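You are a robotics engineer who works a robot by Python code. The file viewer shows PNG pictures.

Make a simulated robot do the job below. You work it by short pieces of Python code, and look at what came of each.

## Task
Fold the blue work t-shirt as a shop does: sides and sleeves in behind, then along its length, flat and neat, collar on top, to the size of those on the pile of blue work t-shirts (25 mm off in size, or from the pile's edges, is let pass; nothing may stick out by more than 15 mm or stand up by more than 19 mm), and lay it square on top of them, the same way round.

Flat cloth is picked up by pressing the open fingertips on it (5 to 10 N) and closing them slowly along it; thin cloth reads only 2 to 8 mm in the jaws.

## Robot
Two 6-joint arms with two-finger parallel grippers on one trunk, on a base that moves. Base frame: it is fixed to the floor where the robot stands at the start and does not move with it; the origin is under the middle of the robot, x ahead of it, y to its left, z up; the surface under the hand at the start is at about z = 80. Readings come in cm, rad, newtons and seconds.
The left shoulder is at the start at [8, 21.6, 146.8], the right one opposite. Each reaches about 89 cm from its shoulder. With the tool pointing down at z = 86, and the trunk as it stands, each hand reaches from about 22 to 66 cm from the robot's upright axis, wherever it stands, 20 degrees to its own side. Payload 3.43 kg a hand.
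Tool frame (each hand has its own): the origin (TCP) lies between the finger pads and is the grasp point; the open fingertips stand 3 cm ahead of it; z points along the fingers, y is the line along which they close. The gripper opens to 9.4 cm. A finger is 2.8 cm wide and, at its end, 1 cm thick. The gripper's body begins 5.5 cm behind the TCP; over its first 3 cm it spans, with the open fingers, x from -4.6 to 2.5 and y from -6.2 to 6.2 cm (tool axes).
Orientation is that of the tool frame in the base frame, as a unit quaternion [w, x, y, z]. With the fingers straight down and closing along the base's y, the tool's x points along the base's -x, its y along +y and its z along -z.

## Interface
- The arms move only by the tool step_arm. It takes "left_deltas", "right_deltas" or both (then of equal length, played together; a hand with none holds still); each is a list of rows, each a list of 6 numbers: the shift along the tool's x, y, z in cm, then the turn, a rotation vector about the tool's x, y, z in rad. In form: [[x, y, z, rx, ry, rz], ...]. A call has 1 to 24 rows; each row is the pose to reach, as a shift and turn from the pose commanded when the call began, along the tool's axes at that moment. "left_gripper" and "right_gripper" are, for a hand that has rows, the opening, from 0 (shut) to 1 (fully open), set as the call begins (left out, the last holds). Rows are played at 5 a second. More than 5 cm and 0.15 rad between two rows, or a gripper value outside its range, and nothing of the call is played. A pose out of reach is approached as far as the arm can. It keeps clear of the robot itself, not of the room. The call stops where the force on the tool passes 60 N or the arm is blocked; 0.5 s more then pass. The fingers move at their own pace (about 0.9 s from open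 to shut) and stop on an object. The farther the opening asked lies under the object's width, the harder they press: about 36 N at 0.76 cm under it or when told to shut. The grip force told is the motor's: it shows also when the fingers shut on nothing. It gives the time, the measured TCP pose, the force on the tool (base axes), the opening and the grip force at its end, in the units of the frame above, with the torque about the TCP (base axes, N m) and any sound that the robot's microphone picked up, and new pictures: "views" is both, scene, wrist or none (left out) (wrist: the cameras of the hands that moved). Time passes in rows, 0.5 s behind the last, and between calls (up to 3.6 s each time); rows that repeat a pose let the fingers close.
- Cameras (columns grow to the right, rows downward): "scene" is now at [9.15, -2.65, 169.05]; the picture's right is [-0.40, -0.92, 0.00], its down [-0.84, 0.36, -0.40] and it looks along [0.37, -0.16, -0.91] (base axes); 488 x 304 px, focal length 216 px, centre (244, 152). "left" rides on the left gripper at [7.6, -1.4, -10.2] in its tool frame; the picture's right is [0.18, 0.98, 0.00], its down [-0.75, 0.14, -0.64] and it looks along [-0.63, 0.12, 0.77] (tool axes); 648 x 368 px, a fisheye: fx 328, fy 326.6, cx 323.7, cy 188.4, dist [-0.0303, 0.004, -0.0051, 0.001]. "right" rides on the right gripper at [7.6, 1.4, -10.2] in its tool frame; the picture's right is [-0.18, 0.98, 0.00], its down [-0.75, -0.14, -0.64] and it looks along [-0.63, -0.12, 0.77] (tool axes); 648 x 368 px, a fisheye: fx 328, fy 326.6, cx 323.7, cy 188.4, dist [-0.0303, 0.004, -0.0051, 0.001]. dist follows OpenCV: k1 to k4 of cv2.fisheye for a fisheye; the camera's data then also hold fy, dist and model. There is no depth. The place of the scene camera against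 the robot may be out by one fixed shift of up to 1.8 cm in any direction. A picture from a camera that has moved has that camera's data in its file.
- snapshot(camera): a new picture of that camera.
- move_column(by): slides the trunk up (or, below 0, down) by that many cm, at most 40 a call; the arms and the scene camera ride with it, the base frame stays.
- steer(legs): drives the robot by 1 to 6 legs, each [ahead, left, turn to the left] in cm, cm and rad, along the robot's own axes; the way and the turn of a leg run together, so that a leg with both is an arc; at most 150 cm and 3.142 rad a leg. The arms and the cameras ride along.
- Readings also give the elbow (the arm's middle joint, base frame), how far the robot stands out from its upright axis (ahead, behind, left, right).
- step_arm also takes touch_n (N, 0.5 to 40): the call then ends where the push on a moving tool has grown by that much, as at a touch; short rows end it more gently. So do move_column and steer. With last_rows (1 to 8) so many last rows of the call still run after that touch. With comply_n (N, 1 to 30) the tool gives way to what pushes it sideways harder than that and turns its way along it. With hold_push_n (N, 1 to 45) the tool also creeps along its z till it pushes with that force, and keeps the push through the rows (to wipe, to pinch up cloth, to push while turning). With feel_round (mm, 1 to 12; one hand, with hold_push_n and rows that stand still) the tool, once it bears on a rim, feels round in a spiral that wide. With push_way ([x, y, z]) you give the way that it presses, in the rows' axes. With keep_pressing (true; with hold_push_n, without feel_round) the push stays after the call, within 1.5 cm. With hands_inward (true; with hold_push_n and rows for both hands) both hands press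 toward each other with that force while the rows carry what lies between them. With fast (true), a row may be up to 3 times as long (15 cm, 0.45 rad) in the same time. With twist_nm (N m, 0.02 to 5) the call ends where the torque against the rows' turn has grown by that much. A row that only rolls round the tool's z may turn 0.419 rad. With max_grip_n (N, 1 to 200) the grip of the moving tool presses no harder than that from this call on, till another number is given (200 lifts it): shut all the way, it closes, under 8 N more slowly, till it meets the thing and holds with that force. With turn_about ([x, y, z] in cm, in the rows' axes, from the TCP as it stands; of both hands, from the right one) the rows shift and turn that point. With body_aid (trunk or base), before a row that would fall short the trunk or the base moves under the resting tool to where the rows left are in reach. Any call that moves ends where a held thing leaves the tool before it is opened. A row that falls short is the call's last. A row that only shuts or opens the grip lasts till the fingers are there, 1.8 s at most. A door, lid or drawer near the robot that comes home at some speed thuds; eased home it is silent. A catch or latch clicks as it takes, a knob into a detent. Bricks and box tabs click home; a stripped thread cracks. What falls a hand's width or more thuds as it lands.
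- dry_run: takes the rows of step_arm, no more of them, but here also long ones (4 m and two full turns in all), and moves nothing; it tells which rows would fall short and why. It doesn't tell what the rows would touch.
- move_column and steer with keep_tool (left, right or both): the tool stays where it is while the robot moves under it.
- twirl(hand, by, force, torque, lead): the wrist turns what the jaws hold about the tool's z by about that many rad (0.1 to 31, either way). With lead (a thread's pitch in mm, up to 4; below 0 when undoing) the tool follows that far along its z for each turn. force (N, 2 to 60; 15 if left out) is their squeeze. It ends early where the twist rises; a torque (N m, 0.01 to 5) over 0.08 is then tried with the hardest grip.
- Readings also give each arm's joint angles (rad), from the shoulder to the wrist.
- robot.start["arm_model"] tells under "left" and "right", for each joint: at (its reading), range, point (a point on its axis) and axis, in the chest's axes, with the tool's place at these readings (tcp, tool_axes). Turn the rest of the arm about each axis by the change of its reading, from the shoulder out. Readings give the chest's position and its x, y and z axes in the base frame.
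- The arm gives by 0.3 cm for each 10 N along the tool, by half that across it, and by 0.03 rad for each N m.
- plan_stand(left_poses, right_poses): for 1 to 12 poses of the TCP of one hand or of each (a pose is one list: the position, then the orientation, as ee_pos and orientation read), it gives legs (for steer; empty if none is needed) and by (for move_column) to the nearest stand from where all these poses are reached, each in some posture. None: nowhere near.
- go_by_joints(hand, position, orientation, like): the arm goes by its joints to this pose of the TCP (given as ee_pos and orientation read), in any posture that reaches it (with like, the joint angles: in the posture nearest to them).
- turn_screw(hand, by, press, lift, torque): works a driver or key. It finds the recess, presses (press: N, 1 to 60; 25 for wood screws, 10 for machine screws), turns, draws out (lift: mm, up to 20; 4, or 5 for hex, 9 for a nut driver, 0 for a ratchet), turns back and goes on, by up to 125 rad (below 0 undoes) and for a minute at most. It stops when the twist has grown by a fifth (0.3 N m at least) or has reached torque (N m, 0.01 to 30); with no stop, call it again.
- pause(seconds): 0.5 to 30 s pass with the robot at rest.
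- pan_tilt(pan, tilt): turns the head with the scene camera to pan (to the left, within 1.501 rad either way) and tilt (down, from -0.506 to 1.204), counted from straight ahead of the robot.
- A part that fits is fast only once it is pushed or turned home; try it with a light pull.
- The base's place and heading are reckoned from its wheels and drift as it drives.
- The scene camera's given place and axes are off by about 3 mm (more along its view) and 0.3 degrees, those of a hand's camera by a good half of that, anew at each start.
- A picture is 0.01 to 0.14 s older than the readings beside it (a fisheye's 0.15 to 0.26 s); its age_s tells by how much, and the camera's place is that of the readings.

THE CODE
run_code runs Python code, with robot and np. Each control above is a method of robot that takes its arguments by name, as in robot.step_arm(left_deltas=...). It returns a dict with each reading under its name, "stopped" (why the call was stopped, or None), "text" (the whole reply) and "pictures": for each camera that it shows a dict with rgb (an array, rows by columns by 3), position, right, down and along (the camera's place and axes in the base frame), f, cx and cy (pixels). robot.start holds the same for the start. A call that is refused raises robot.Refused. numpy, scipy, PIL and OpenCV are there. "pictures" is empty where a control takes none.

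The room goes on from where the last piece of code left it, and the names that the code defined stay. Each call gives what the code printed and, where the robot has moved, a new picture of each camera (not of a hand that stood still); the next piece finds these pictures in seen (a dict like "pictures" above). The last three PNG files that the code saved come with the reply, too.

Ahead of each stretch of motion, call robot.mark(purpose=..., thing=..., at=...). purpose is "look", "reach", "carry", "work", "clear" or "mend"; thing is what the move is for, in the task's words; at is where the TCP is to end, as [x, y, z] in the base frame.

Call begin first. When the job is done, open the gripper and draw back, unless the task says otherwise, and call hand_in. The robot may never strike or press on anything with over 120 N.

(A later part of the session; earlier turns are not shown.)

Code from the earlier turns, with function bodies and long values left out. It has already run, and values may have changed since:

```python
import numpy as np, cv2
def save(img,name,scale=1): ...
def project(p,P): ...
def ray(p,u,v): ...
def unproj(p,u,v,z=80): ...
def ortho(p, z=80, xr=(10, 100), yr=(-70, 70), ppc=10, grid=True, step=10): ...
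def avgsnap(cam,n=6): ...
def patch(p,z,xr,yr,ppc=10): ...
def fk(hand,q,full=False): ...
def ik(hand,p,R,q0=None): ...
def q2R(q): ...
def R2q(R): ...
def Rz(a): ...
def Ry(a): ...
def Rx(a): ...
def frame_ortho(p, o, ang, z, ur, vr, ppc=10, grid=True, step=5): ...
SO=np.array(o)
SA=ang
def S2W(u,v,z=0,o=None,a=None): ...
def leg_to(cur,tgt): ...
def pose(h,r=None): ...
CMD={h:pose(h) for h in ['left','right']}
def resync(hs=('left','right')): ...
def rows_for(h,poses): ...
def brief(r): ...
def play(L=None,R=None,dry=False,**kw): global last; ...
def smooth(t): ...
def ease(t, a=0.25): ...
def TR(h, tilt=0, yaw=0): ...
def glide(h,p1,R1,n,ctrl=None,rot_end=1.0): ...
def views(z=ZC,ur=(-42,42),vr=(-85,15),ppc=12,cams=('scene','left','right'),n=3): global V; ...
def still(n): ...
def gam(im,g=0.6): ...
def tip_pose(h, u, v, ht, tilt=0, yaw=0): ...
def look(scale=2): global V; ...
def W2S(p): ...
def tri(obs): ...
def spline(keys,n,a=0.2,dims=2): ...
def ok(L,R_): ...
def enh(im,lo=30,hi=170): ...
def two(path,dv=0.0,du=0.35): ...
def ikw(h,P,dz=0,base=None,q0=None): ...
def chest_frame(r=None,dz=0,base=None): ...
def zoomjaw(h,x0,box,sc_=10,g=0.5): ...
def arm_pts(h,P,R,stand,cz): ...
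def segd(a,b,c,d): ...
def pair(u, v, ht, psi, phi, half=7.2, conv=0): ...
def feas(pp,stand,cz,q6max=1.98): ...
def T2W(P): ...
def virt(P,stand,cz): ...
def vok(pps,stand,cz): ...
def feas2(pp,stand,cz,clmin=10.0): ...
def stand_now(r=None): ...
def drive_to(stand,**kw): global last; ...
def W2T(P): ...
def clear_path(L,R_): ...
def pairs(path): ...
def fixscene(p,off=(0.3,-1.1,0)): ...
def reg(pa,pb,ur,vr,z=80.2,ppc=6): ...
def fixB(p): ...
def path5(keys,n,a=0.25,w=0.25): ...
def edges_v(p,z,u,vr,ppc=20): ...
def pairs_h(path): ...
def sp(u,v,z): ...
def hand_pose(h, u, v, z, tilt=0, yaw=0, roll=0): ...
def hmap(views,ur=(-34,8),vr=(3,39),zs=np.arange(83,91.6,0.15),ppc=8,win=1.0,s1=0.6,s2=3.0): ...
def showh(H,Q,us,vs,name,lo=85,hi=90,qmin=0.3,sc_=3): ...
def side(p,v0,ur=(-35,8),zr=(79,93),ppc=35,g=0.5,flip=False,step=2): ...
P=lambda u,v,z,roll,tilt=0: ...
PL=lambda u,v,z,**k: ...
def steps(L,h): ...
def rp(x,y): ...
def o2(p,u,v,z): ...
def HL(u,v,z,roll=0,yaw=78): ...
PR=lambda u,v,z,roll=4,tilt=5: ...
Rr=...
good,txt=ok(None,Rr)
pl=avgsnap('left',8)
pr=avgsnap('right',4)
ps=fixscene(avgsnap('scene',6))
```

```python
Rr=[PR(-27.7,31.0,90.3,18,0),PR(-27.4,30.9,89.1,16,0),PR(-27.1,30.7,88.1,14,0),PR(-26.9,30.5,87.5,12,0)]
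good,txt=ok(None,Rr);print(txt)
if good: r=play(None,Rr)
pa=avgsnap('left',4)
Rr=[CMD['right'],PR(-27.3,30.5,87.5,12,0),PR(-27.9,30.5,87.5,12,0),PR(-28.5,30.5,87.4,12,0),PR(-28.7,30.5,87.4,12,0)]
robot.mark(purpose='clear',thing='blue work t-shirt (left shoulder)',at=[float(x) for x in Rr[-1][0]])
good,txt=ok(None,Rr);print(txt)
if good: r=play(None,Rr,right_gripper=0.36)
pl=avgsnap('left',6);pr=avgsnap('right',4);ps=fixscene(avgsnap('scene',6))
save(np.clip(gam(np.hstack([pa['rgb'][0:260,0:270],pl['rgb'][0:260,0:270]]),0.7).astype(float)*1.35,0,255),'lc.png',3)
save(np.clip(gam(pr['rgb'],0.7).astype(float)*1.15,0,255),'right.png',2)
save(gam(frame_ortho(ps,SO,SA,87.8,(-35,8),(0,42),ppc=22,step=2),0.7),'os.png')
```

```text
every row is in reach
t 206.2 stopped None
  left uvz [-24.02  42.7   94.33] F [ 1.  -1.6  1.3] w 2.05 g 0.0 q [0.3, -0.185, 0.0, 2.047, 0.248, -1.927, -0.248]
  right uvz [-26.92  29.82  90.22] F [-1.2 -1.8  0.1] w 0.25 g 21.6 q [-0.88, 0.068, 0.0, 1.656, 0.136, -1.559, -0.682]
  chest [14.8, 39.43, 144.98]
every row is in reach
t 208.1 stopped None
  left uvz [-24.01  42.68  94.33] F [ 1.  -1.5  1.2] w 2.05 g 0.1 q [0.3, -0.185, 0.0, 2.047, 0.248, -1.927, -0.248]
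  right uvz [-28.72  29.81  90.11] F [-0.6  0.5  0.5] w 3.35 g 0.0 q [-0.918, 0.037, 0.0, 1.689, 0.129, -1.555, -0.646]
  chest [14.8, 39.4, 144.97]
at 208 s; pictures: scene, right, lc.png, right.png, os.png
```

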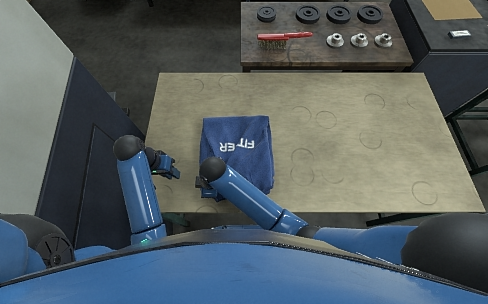

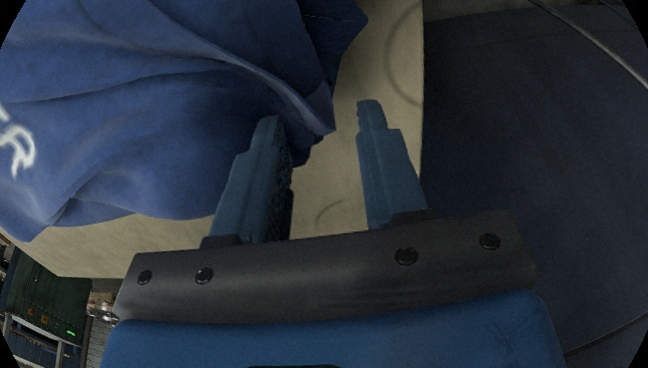

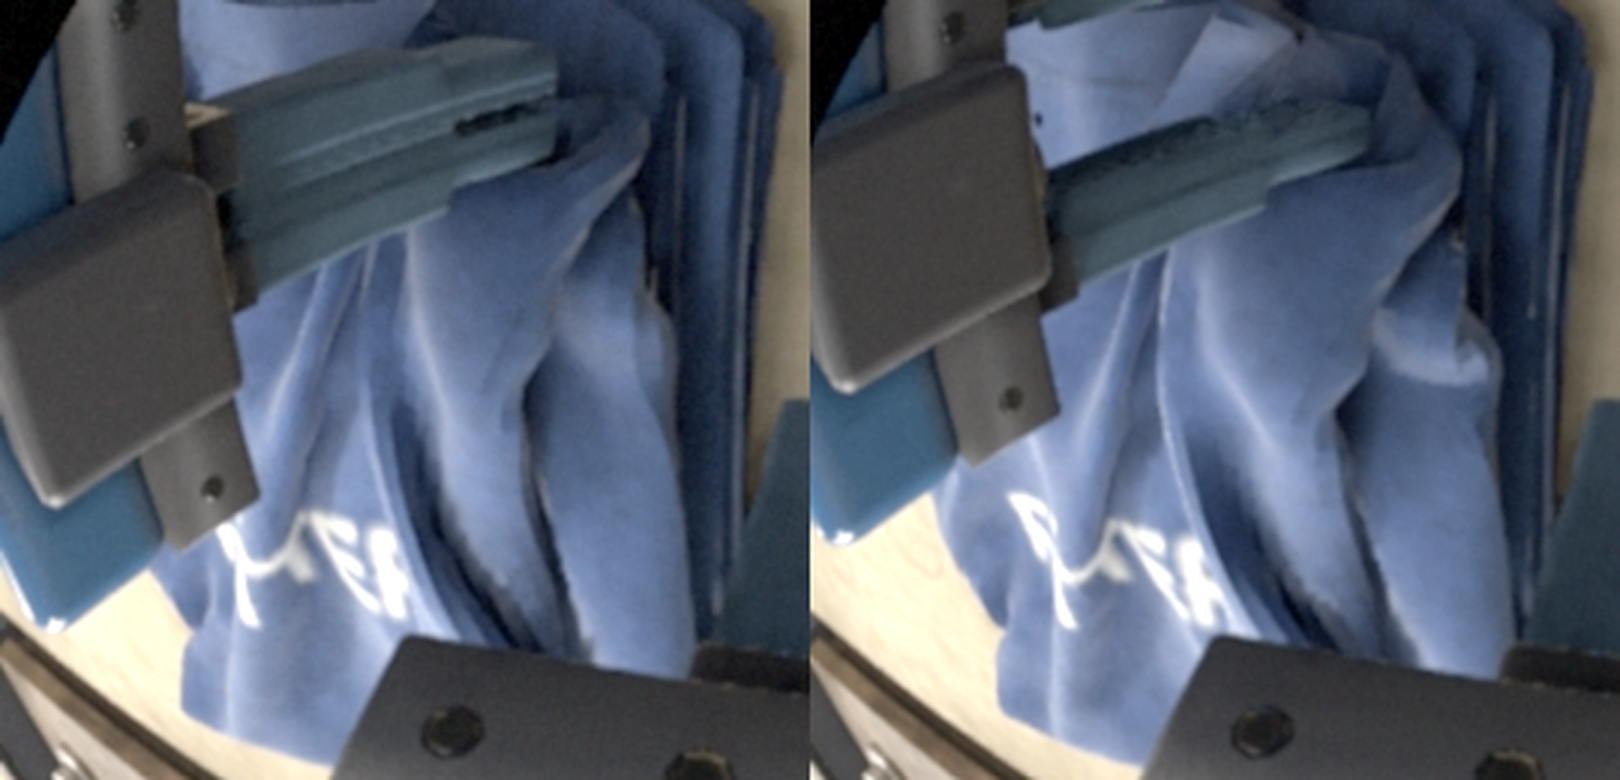

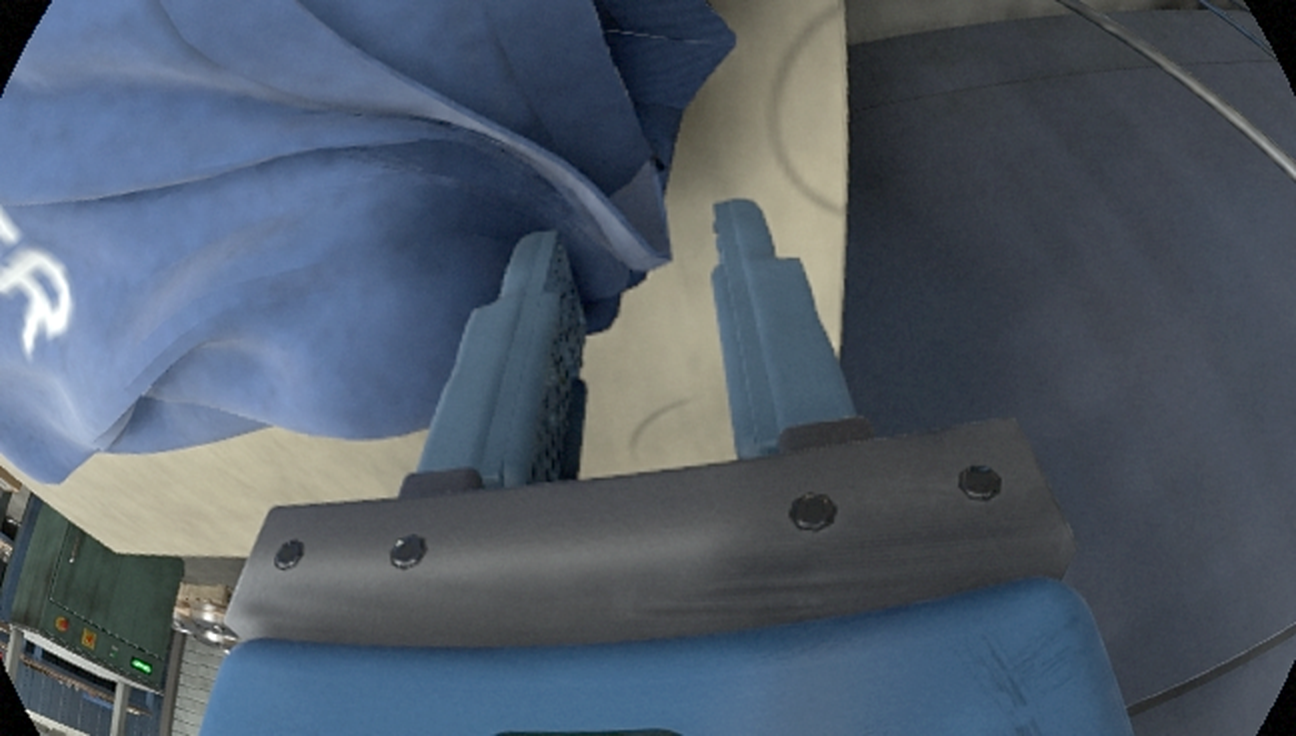

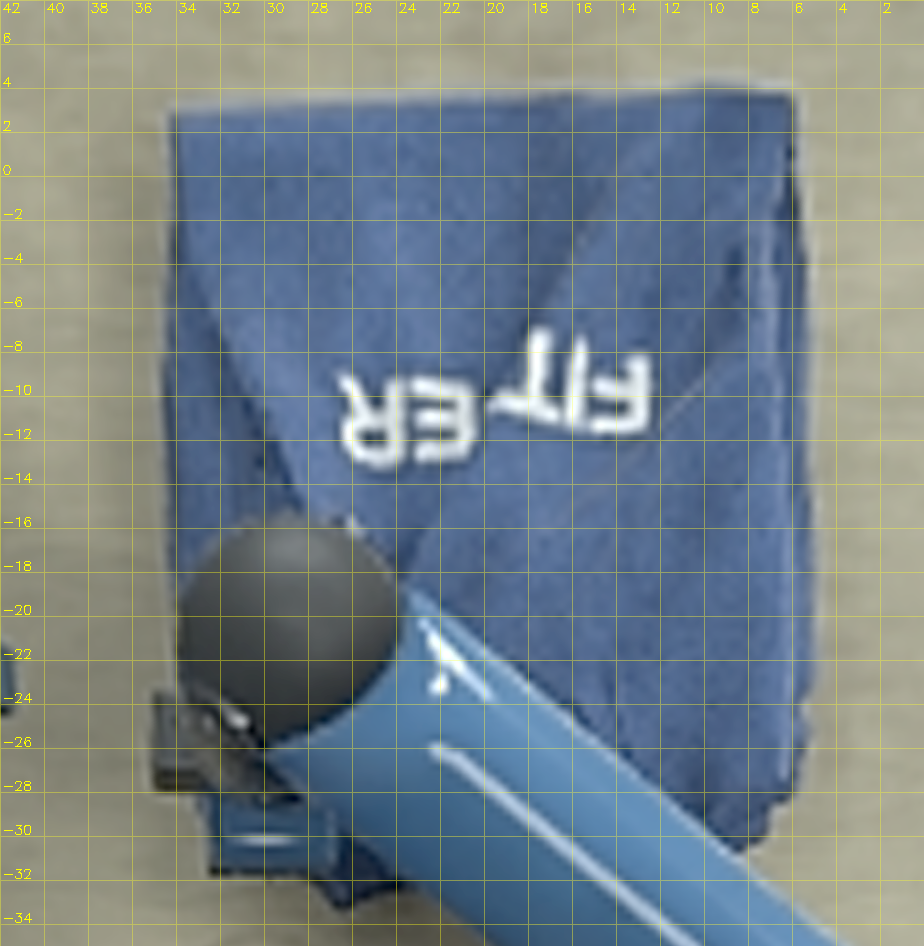

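```python
Rr=[PR(-28.9,30.4,88.3,12,0),PR(-29.1,30.0,90.2,12,0),PR(-29.0,28.8,92.5,12,0),PR(-28.5,26.6,94.3,11,1),PR(-27.8,23.6,95.3,10,2),PR(-27,20.3,95.8,9,3),PR(-26.5,18,96,8,4)]
good,txt=ok(None,Rr);print(txt)
robot.mark(purpose='clear',thing='blue work t-shirt (left shoulder)',at=[float(x) for x in PR(-26,1,94,10,3)[0]])
if good: r=play(None,Rr)
prA=avgsnap('right',6)
Rr=glide('right',*PR(-26,0.5,94,10,3),7)
good,txt=ok(None,Rr);print(txt)
if good: r=play(None,Rr)
pl=avgsnap('left',6);pr=avgsnap('right',6);ps=fixscene(avgsnap('scene',10))
save(np.clip(gam(prA['rgb'],0.7).astype(float)*1.15,0,255),'rightA.png',2)
save(np.clip(gam(pr['rgb'],0.7).astype(float)*1.15,0,255),'right.png',2)
save(gam(frame_ortho(ps,SO,SA,87.8,(-35,8),(0,42),ppc=24,step=2),0.7),'os.png')
```

```text
every row is in reach
t 210.1 stopped None
  left uvz [-24.01  42.7   94.33] F [ 1.1 -1.6  1.2] w 2.05 g 0.1 q [0.3, -0.185, 0.0, 2.047, 0.248, -1.927, -0.248]
  right uvz [-26.79  17.5   98.76] F [-1.2  1.3 -1.5] w 3.35 g 0.1 q [-0.677, -0.12, 0.0, 2.142, 0.07, -1.876, -0.862]
  chest [14.81, 39.43, 144.97]
every row is in reach
t 211.9 stopped None
  left uvz [-24.    42.69  94.33] F [ 0.5 -1.5  0.5] w 2.05 g 0.0 q [0.3, -0.185, 0.0, 2.047, 0.248, -1.927, -0.248]
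  right uvz [-26.32  -0.12  96.73] F [ 0.8 -0.4 -0.4] w 3.35 g 0.1 q [-0.009, -0.302, 0.0, 2.231, 0.182, -1.866, -1.497]
  chest [14.82, 39.41, 144.97]
at 212 s; pictures: scene, right, rightA.png, right.png, os.png
```

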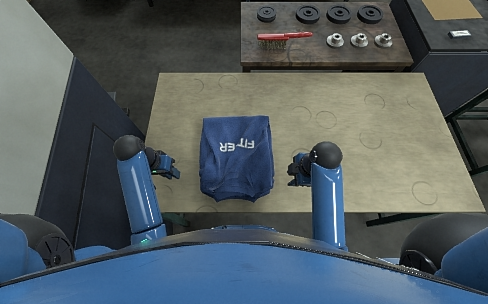

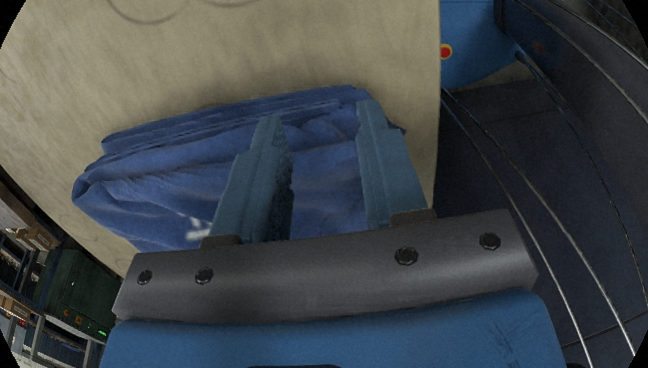

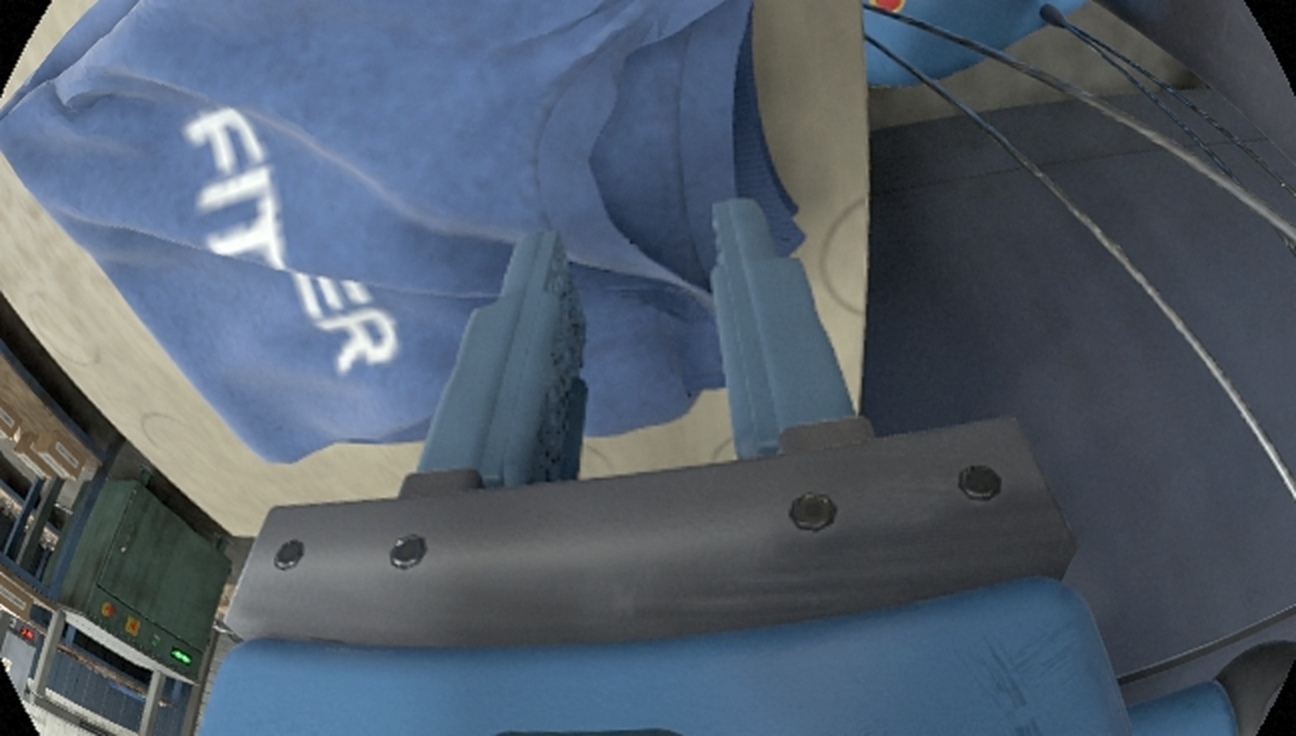

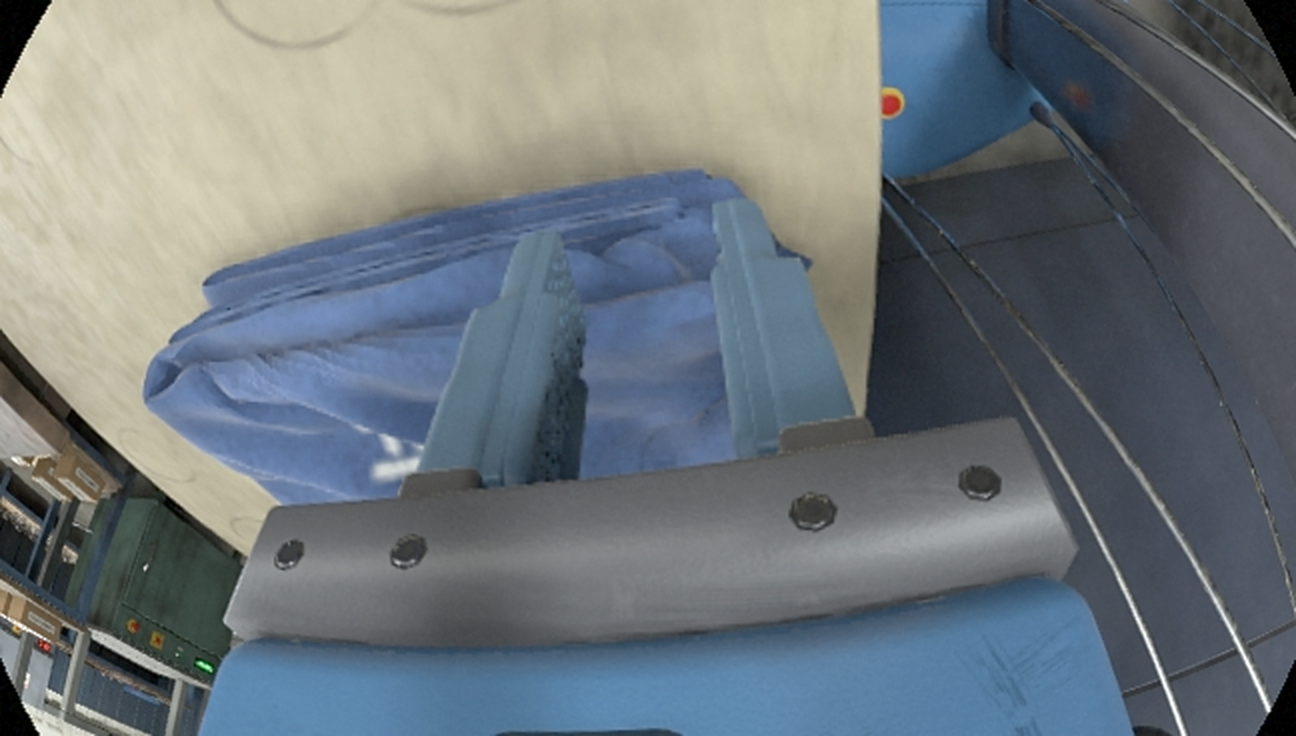

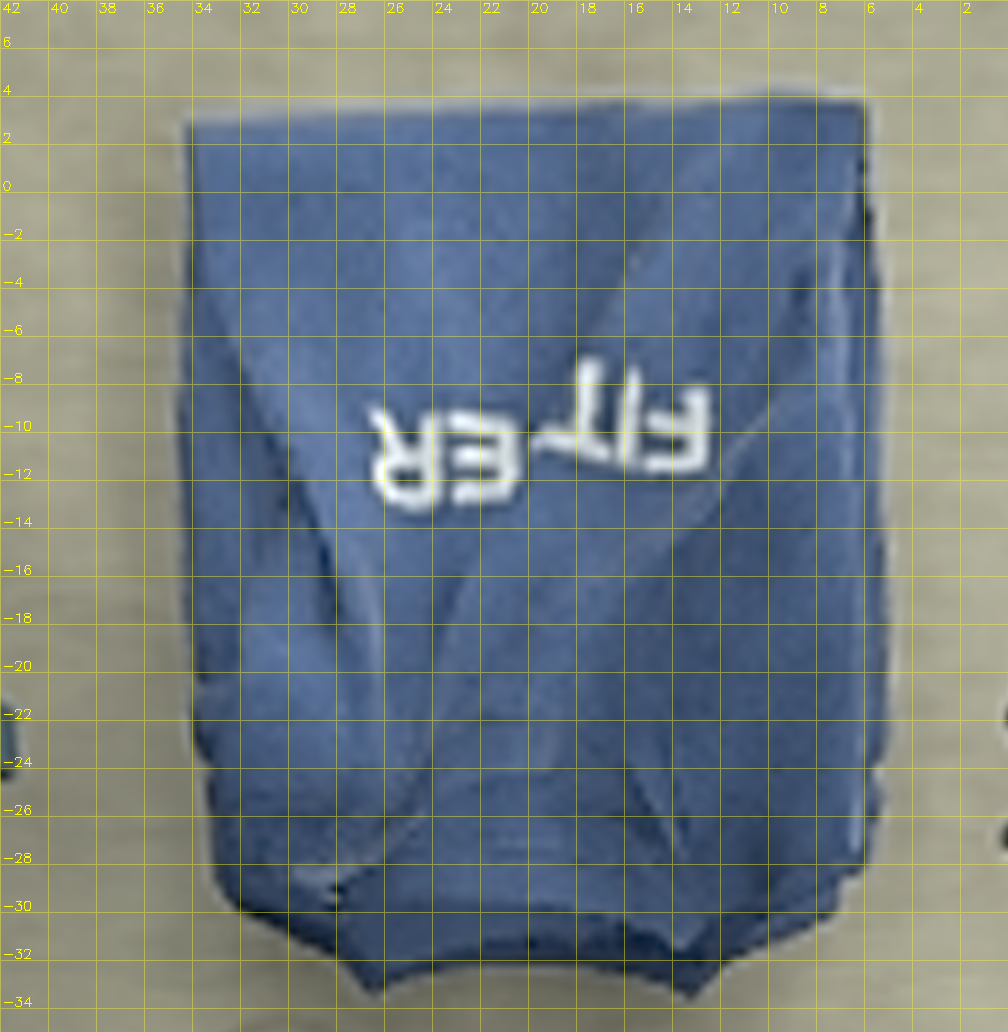

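```python
H,Q,us,vs=hmap([prA,pr,pl,ps],zs=np.arange(84,94,0.15))
showh(H,Q,us,vs,'h.png',lo=86,hi=92)
save(np.clip(gam(frame_ortho(prA,SO,SA,88.5,(-35,8),(8,38),ppc=24,step=2),0.7).astype(float)*1.2,0,255),'or.png')
save(np.clip(gam(pl['rgb'][0:270,0:280],0.7).astype(float)*1.35,0,255),'lc.png',4)
```

```text
at 212 s; pictures: h.png, or.png, lc.png
```

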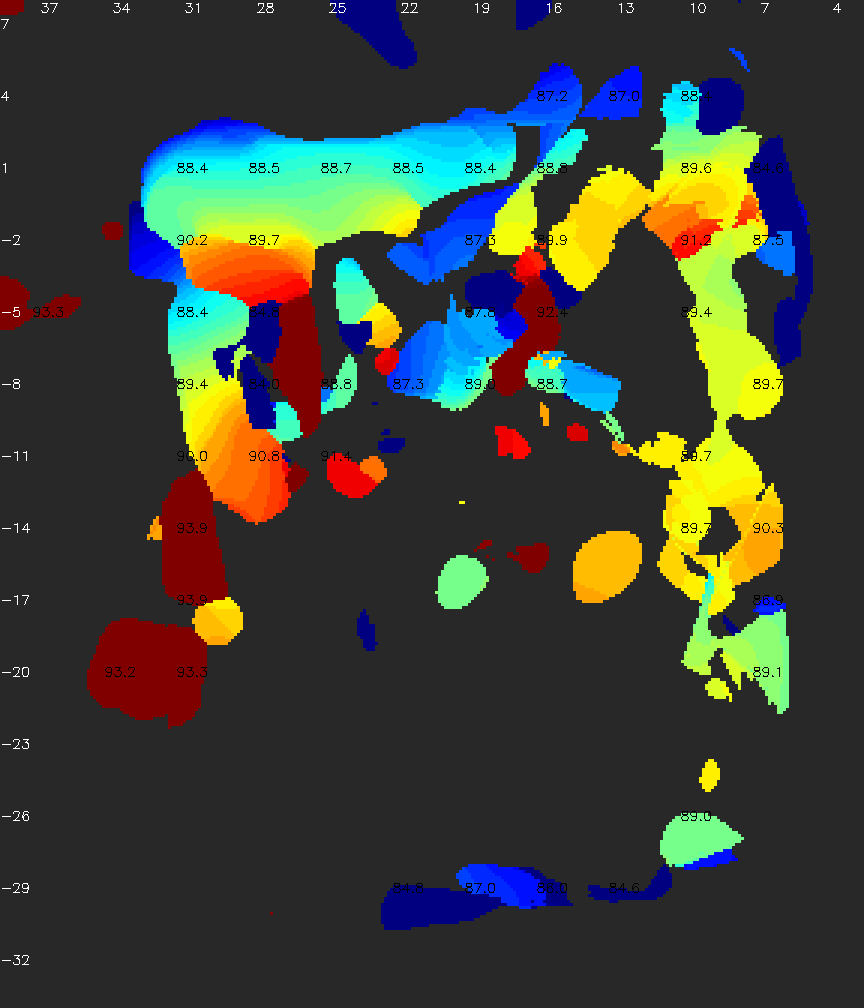

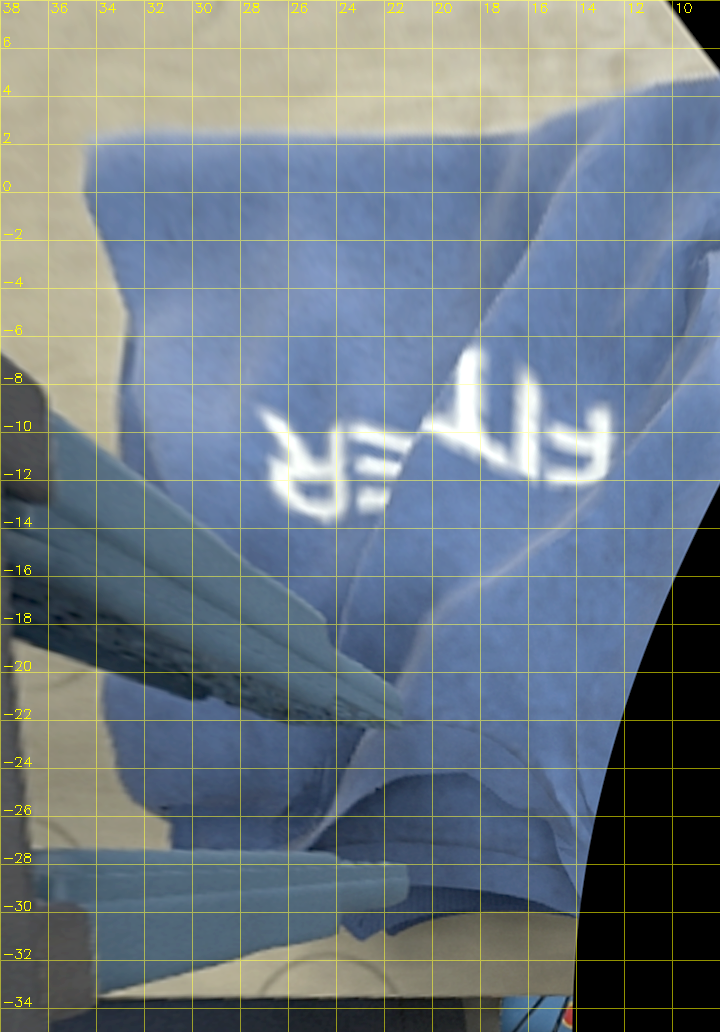

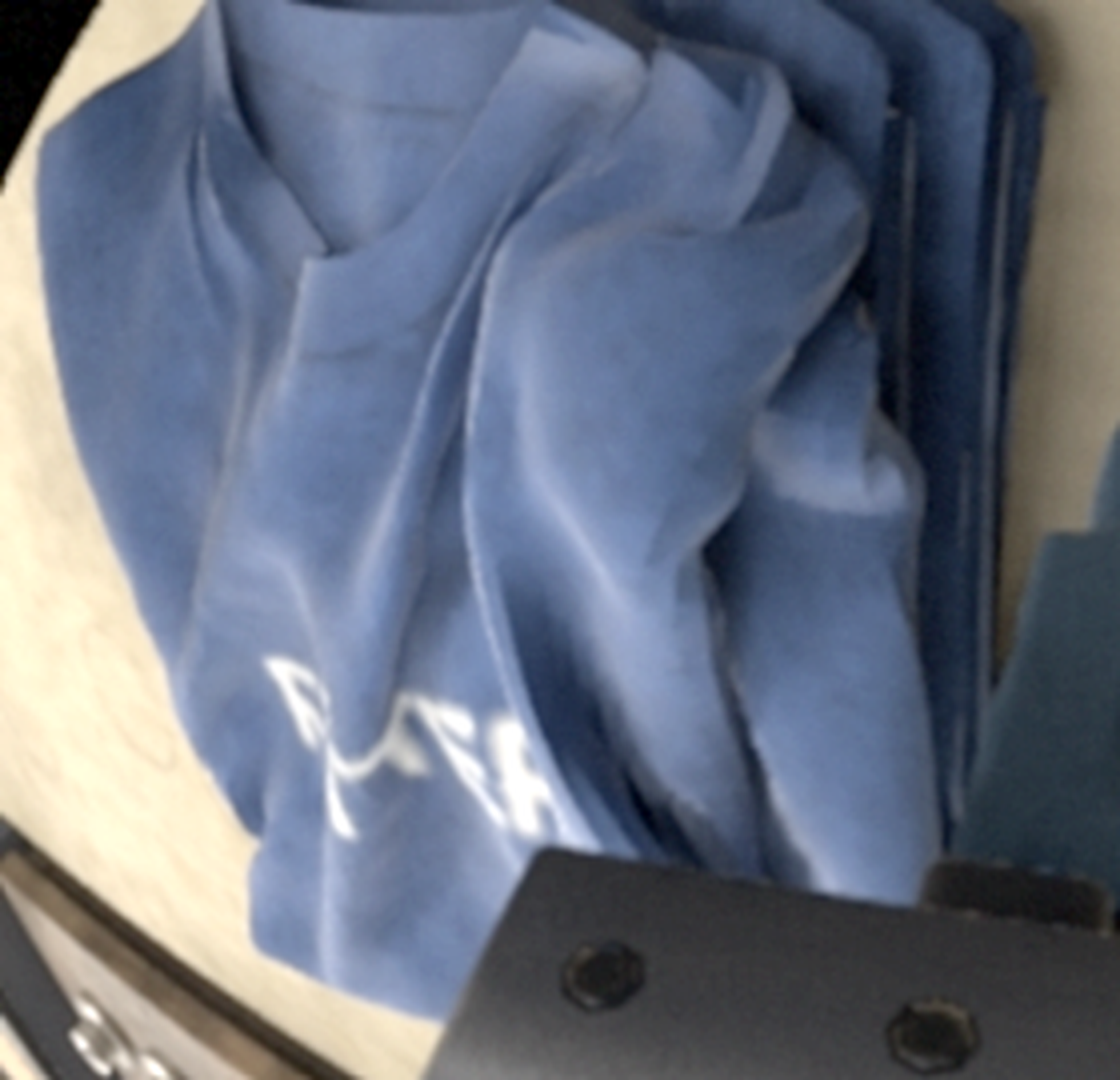

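```python
for n,a,b in [('F tip',(-8.2,12.9),(-9.0,13.0)),('F corner',(-11.5,12.6),(-12.0,12.8)),('I tip',(-7.4,15.7),(-7.5,16.1)),('T tip',(-7.0,17.5),(-6.5,18.3)),('T bar end',(-10.3,19.7),(-9.7,20.3)),('R leg',(-9.0,26.5),(-9.0,27.1)),('R corner',(-13.0,23.8),(-13.5,23.8)),('R foot',(-9.3,23.9),(-9.7,24.0))]:
    print(n,tri([o2(ps,*a,87.8),o2(prA,*b,88.5)]))
print(np.round(W2S(np.array(prA['position'])),1),np.round(W2S(np.array(pr['position'])),1))
save(side(pr,7,ur=(-35,8),zr=(79,97),g=0.55),'sideR.png')
```

```text
F tip (array([-8.4, 13. , 88. ]), array([0.13, 0.13]))
F corner (array([-11.9,  12.7,  88.5]), array([0.11, 0.11]))
I tip (array([-8.2, 15.8, 89.2]), array([0.08, 0.08]))
T tip (array([-8.2, 17.5, 90. ]), array([0.05, 0.05]))
T bar end (array([-11.2,  19.5,  89.8]), array([0.13, 0.13]))
R leg (array([-9.8, 26.3, 89.3]), array([0.03, 0.03]))
R corner (array([-13.4,  23.8,  88.5]), array([0.09, 0.09]))
R foot (array([-9.8, 23.9, 88.7]), array([0.06, 0.06]))
[-29.    8.5 107.7] [-28.4  -9.4 105.4]
at 212 s; pictures: sideR.png
```

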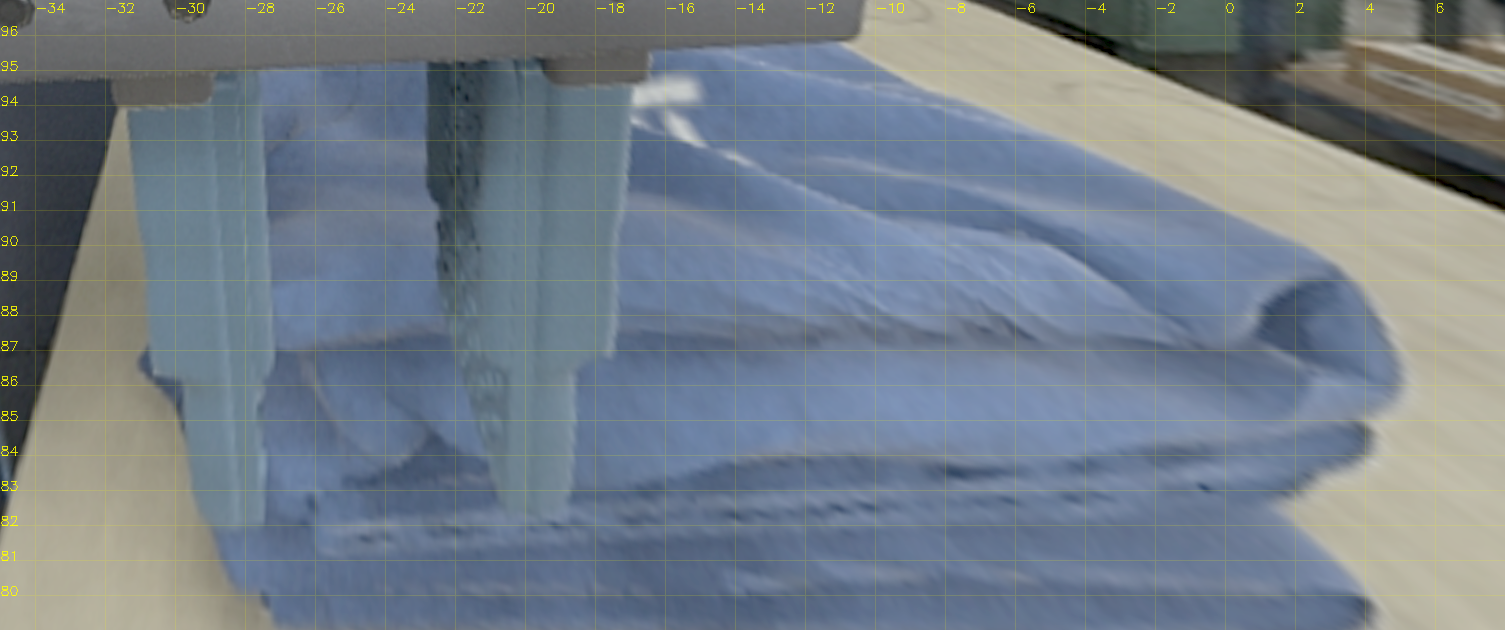

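```python
def two(h,far,rear,z,roll=0,tilt=0):
    far=np.array(far,float);rear=np.array(rear,float);c=(far+rear)/2;d=far-rear
    yaw=np.degrees(np.arctan2(d[1],d[0]))
    return hand_pose(h,c[0],c[1],z,yaw=yaw,roll=roll,tilt=tilt),(np.linalg.norm(d)-1.0)/9.4
tL,gL=two('left',(-1.5,28.5),(-9.7,25.3),91.5)
tR,gR=two('right',(-1.5,11.0),(-9.5,12.3),91.5)
print(gL,gR)
n=14
L=glide('left',*tL,n,ctrl=(CMD['left'][0]+tL[0])/2+np.array([0,0,3.0]))
Rr=glide('right',*tR,n,ctrl=(CMD['right'][0]+tR[0])/2+np.array([0,0,1.5]))
good,txt=ok(L,Rr);print(txt,steps(L,'left'),steps(Rr,'right'))
robot.mark(purpose='mend',thing='blue work t-shirt (smooth the chest)',at=[float(x) for x in tL[0]-np.array([0,0,4])])
if good and steps(L,'left')[1]<0.148: r=play(L,Rr,left_gripper=float(gL),right_gripper=float(gR))
pl=avgsnap('left',5);pr=avgsnap('right',5)
save(np.clip(gam(pl['rgb'],0.7).astype(float)*1.2,0,255),'left.png',2)
save(np.clip(gam(pr['rgb'],0.7).astype(float)*1.15,0,255),'right.png',2)
H,Q,us,vs=hmap([prA,pr,pl,ps],zs=np.arange(84,93,0.15))
showh(H,Q,us,vs,'h.png',lo=86,hi=92)
```

```text
0.8300289823261866 0.7558443369341332
every row is in reach (np.float64(2.33), np.float64(0.113)) (np.float64(2.29), np.float64(0.023))
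t 215.2 stopped None
  left uvz [-5.53 26.91 94.37] F [-0.8  0.1 -0.3] w 7.75 g 0.1 q [-0.26, 0.339, 0.0, 1.436, 0.005, -1.782, -0.929]
  right uvz [-5.64 11.51 94.25] F [ 1.2  0.2 -0.6] w 7.05 g 0.0 q [-0.326, 0.358, 0.0, 1.403, 0.003, -1.759, -1.08]
  chest [14.81, 39.39, 144.97]
at 215 s; pictures: scene, right, left, left.png, right.png, h.png
```

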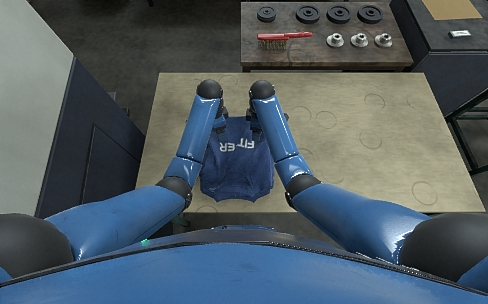

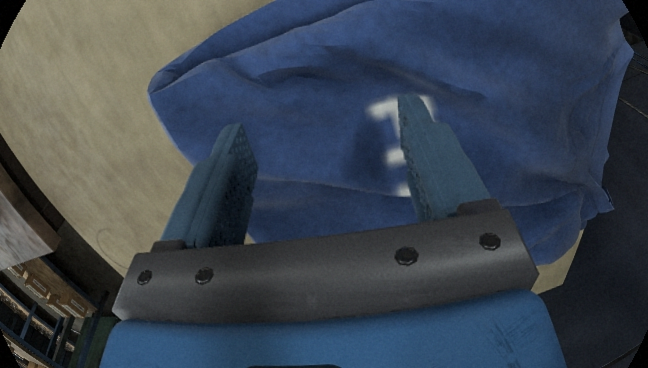

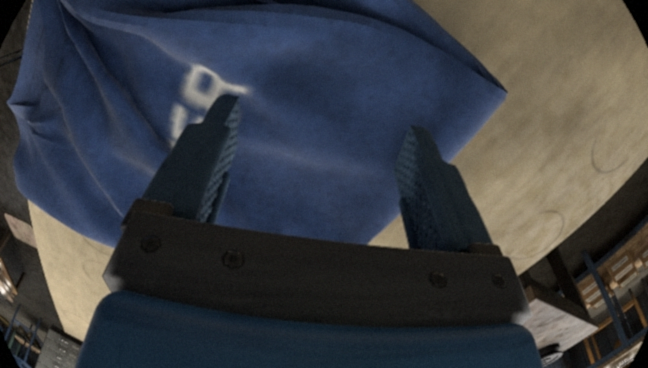

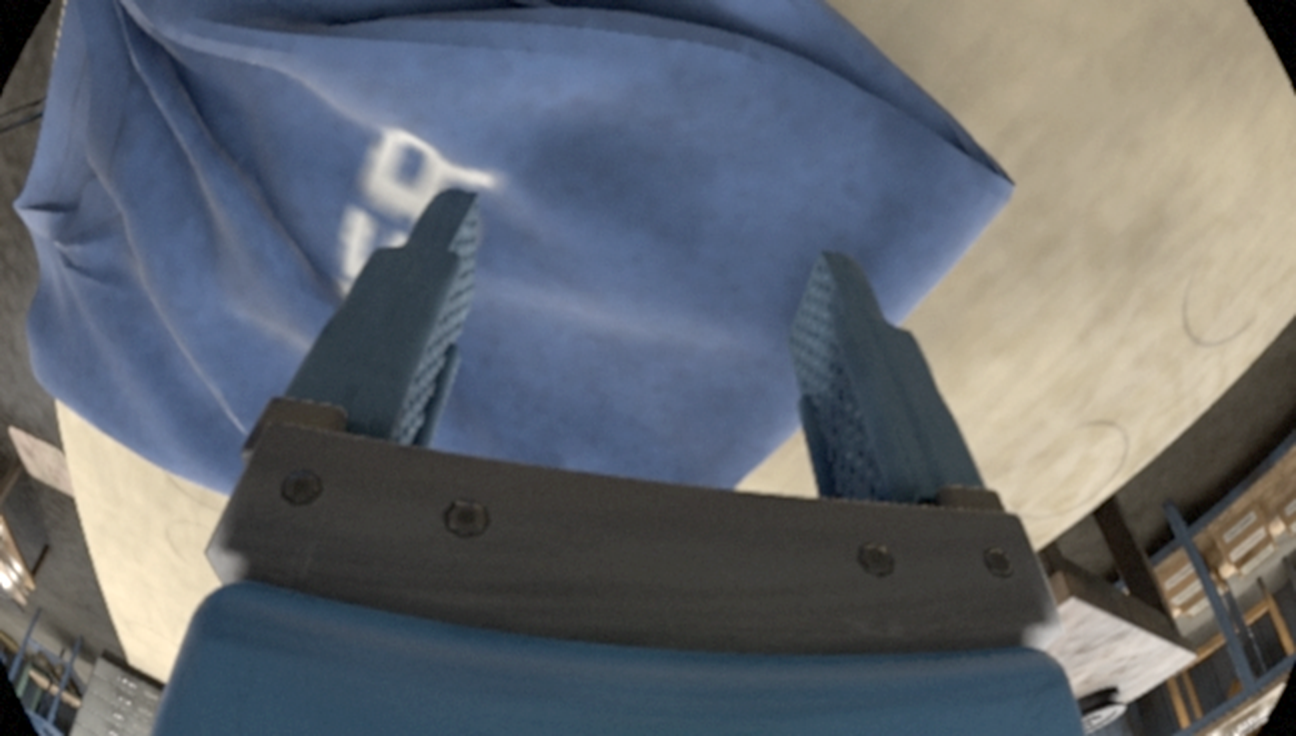

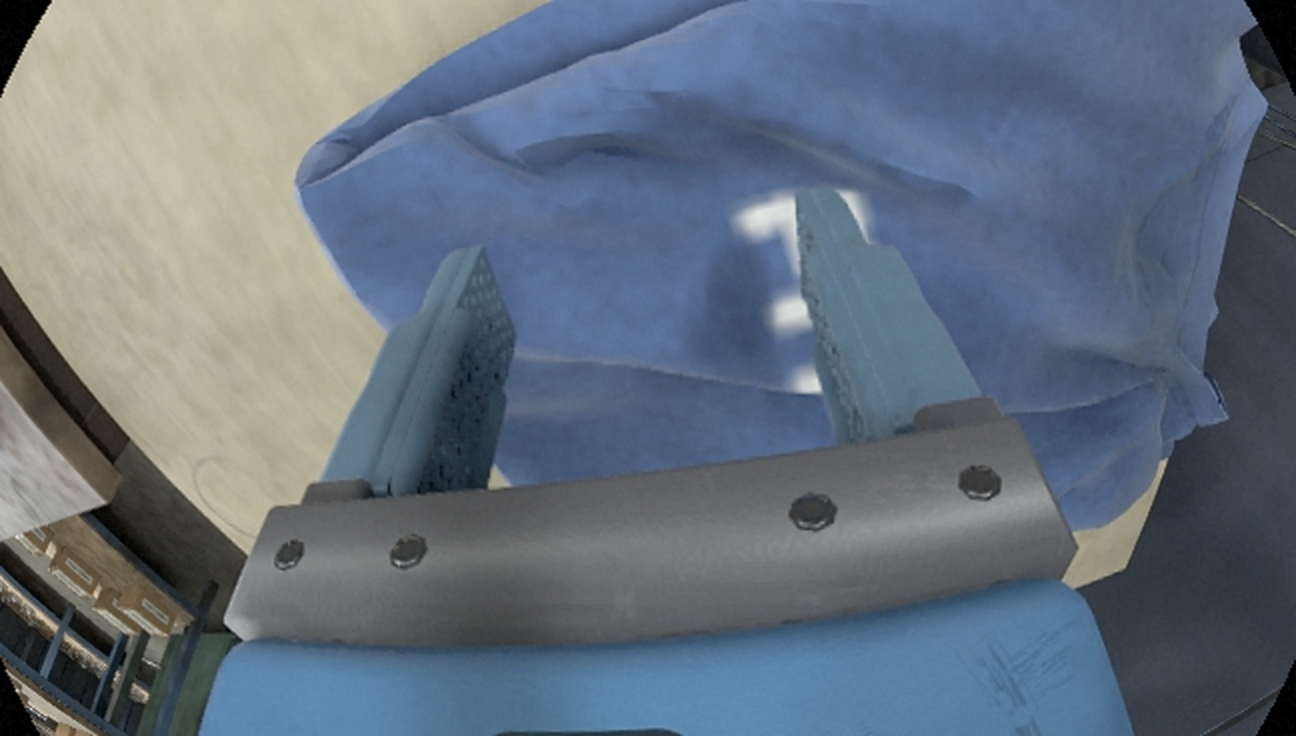

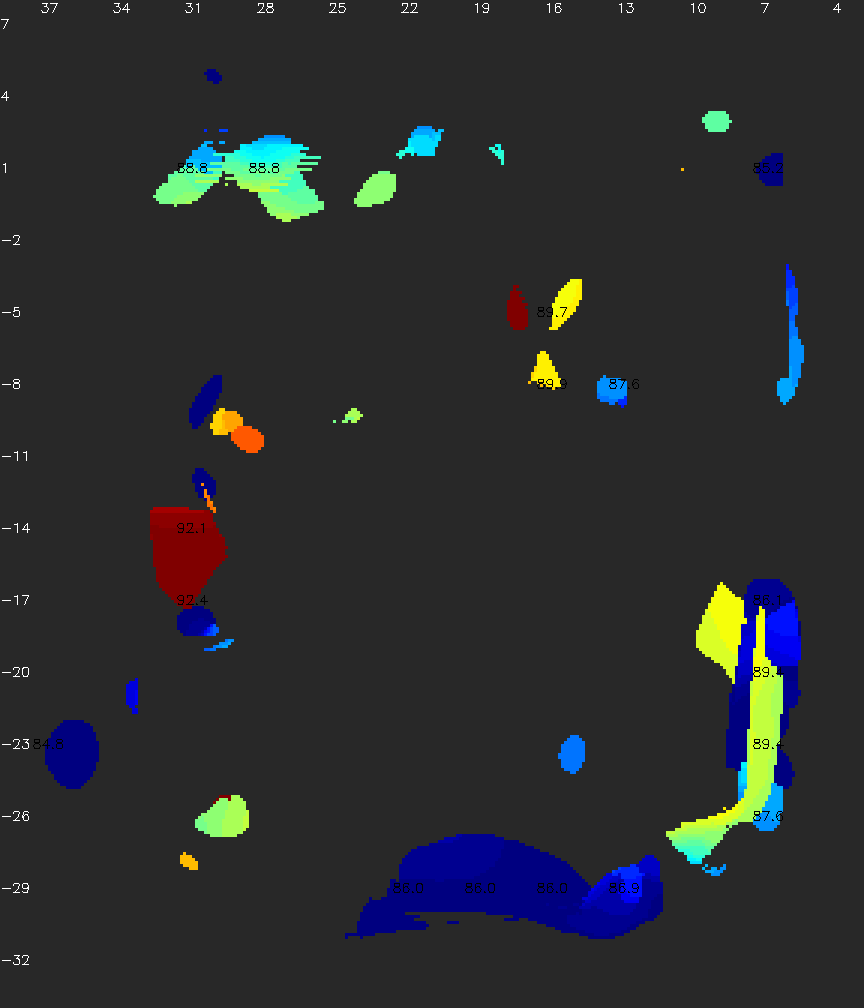

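```python
def wl(t,z): return two('left',(-1.5+3.0*t,28.5+0.5*t),(-9.7+3.3*t,25.3+2.2*t),z)[0]
def wr(t,z): return two('right',(-1.5+2.2*t,11.0-0.7*t),(-9.5+2.3*t,12.3-1.1*t),z)[0]
L=[wl(0,90.3),wl(0,88.9),wl(0,87.9),wl(0,87.6),wl(0,87.6)];Rr=[wr(0,90.3),wr(0,88.9),wr(0,87.8),wr(0,87.5),wr(0,87.5)]
r=play(L,Rr)
print(r.get('left_mean force'),r.get('right_mean force'))
L=[wl(t,87.6) for t in (0.1,0.25,0.4,0.55)];Rr=[wr(t,87.5) for t in (0.1,0.25,0.4,0.55)]
r=play(L,Rr)
pl=avgsnap('left',5);pr=avgsnap('right',5);ps=fixscene(avgsnap('scene',8))
save(np.clip(gam(pl['rgb'],0.7).astype(float)*1.2,0,255),'left.png',2)
save(np.clip(gam(pr['rgb'],0.7).astype(float)*1.15,0,255),'right.png',2)
save(gam(frame_ortho(ps,SO,SA,87.8,(-35,8),(0,42),ppc=24,step=2),0.7),'os.png')
```

```text
t 216.3 stopped None
  left uvz [-5.49 26.97 90.54] F [ 0.9 -0.3  1.9] w 7.75 g 0.1 q [-0.258, 0.337, 0.0, 1.319, 0.005, -1.665, -0.93]
  right uvz [-5.61 11.53 90.27] F [-1.2  1.   2.5] w 7.05 g 0.2 q [-0.326, 0.358, 0.0, 1.279, 0.003, -1.634, -1.082]
  chest [14.8, 39.4, 144.98]
None None
t 217.6 stopped None
  left uvz [-3.78 27.69 90.53] F [-1.2  0.1 -1.2] w 7.75 g 0.0 q [-0.236, 0.38, 0.0, 1.255, 0.005, -1.639, -1.049]
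  right uvz [-4.4  11.01 90.23] F [-1.5 -1.5  1.4] w 7.05 g 0.0 q [-0.309, 0.393, 0.0, 1.227, 0.0, -1.62, -1.127]
  chest [14.81, 39.41, 144.97]
at 220 s; pictures: scene, right, left, left.png, right.png, os.png
```

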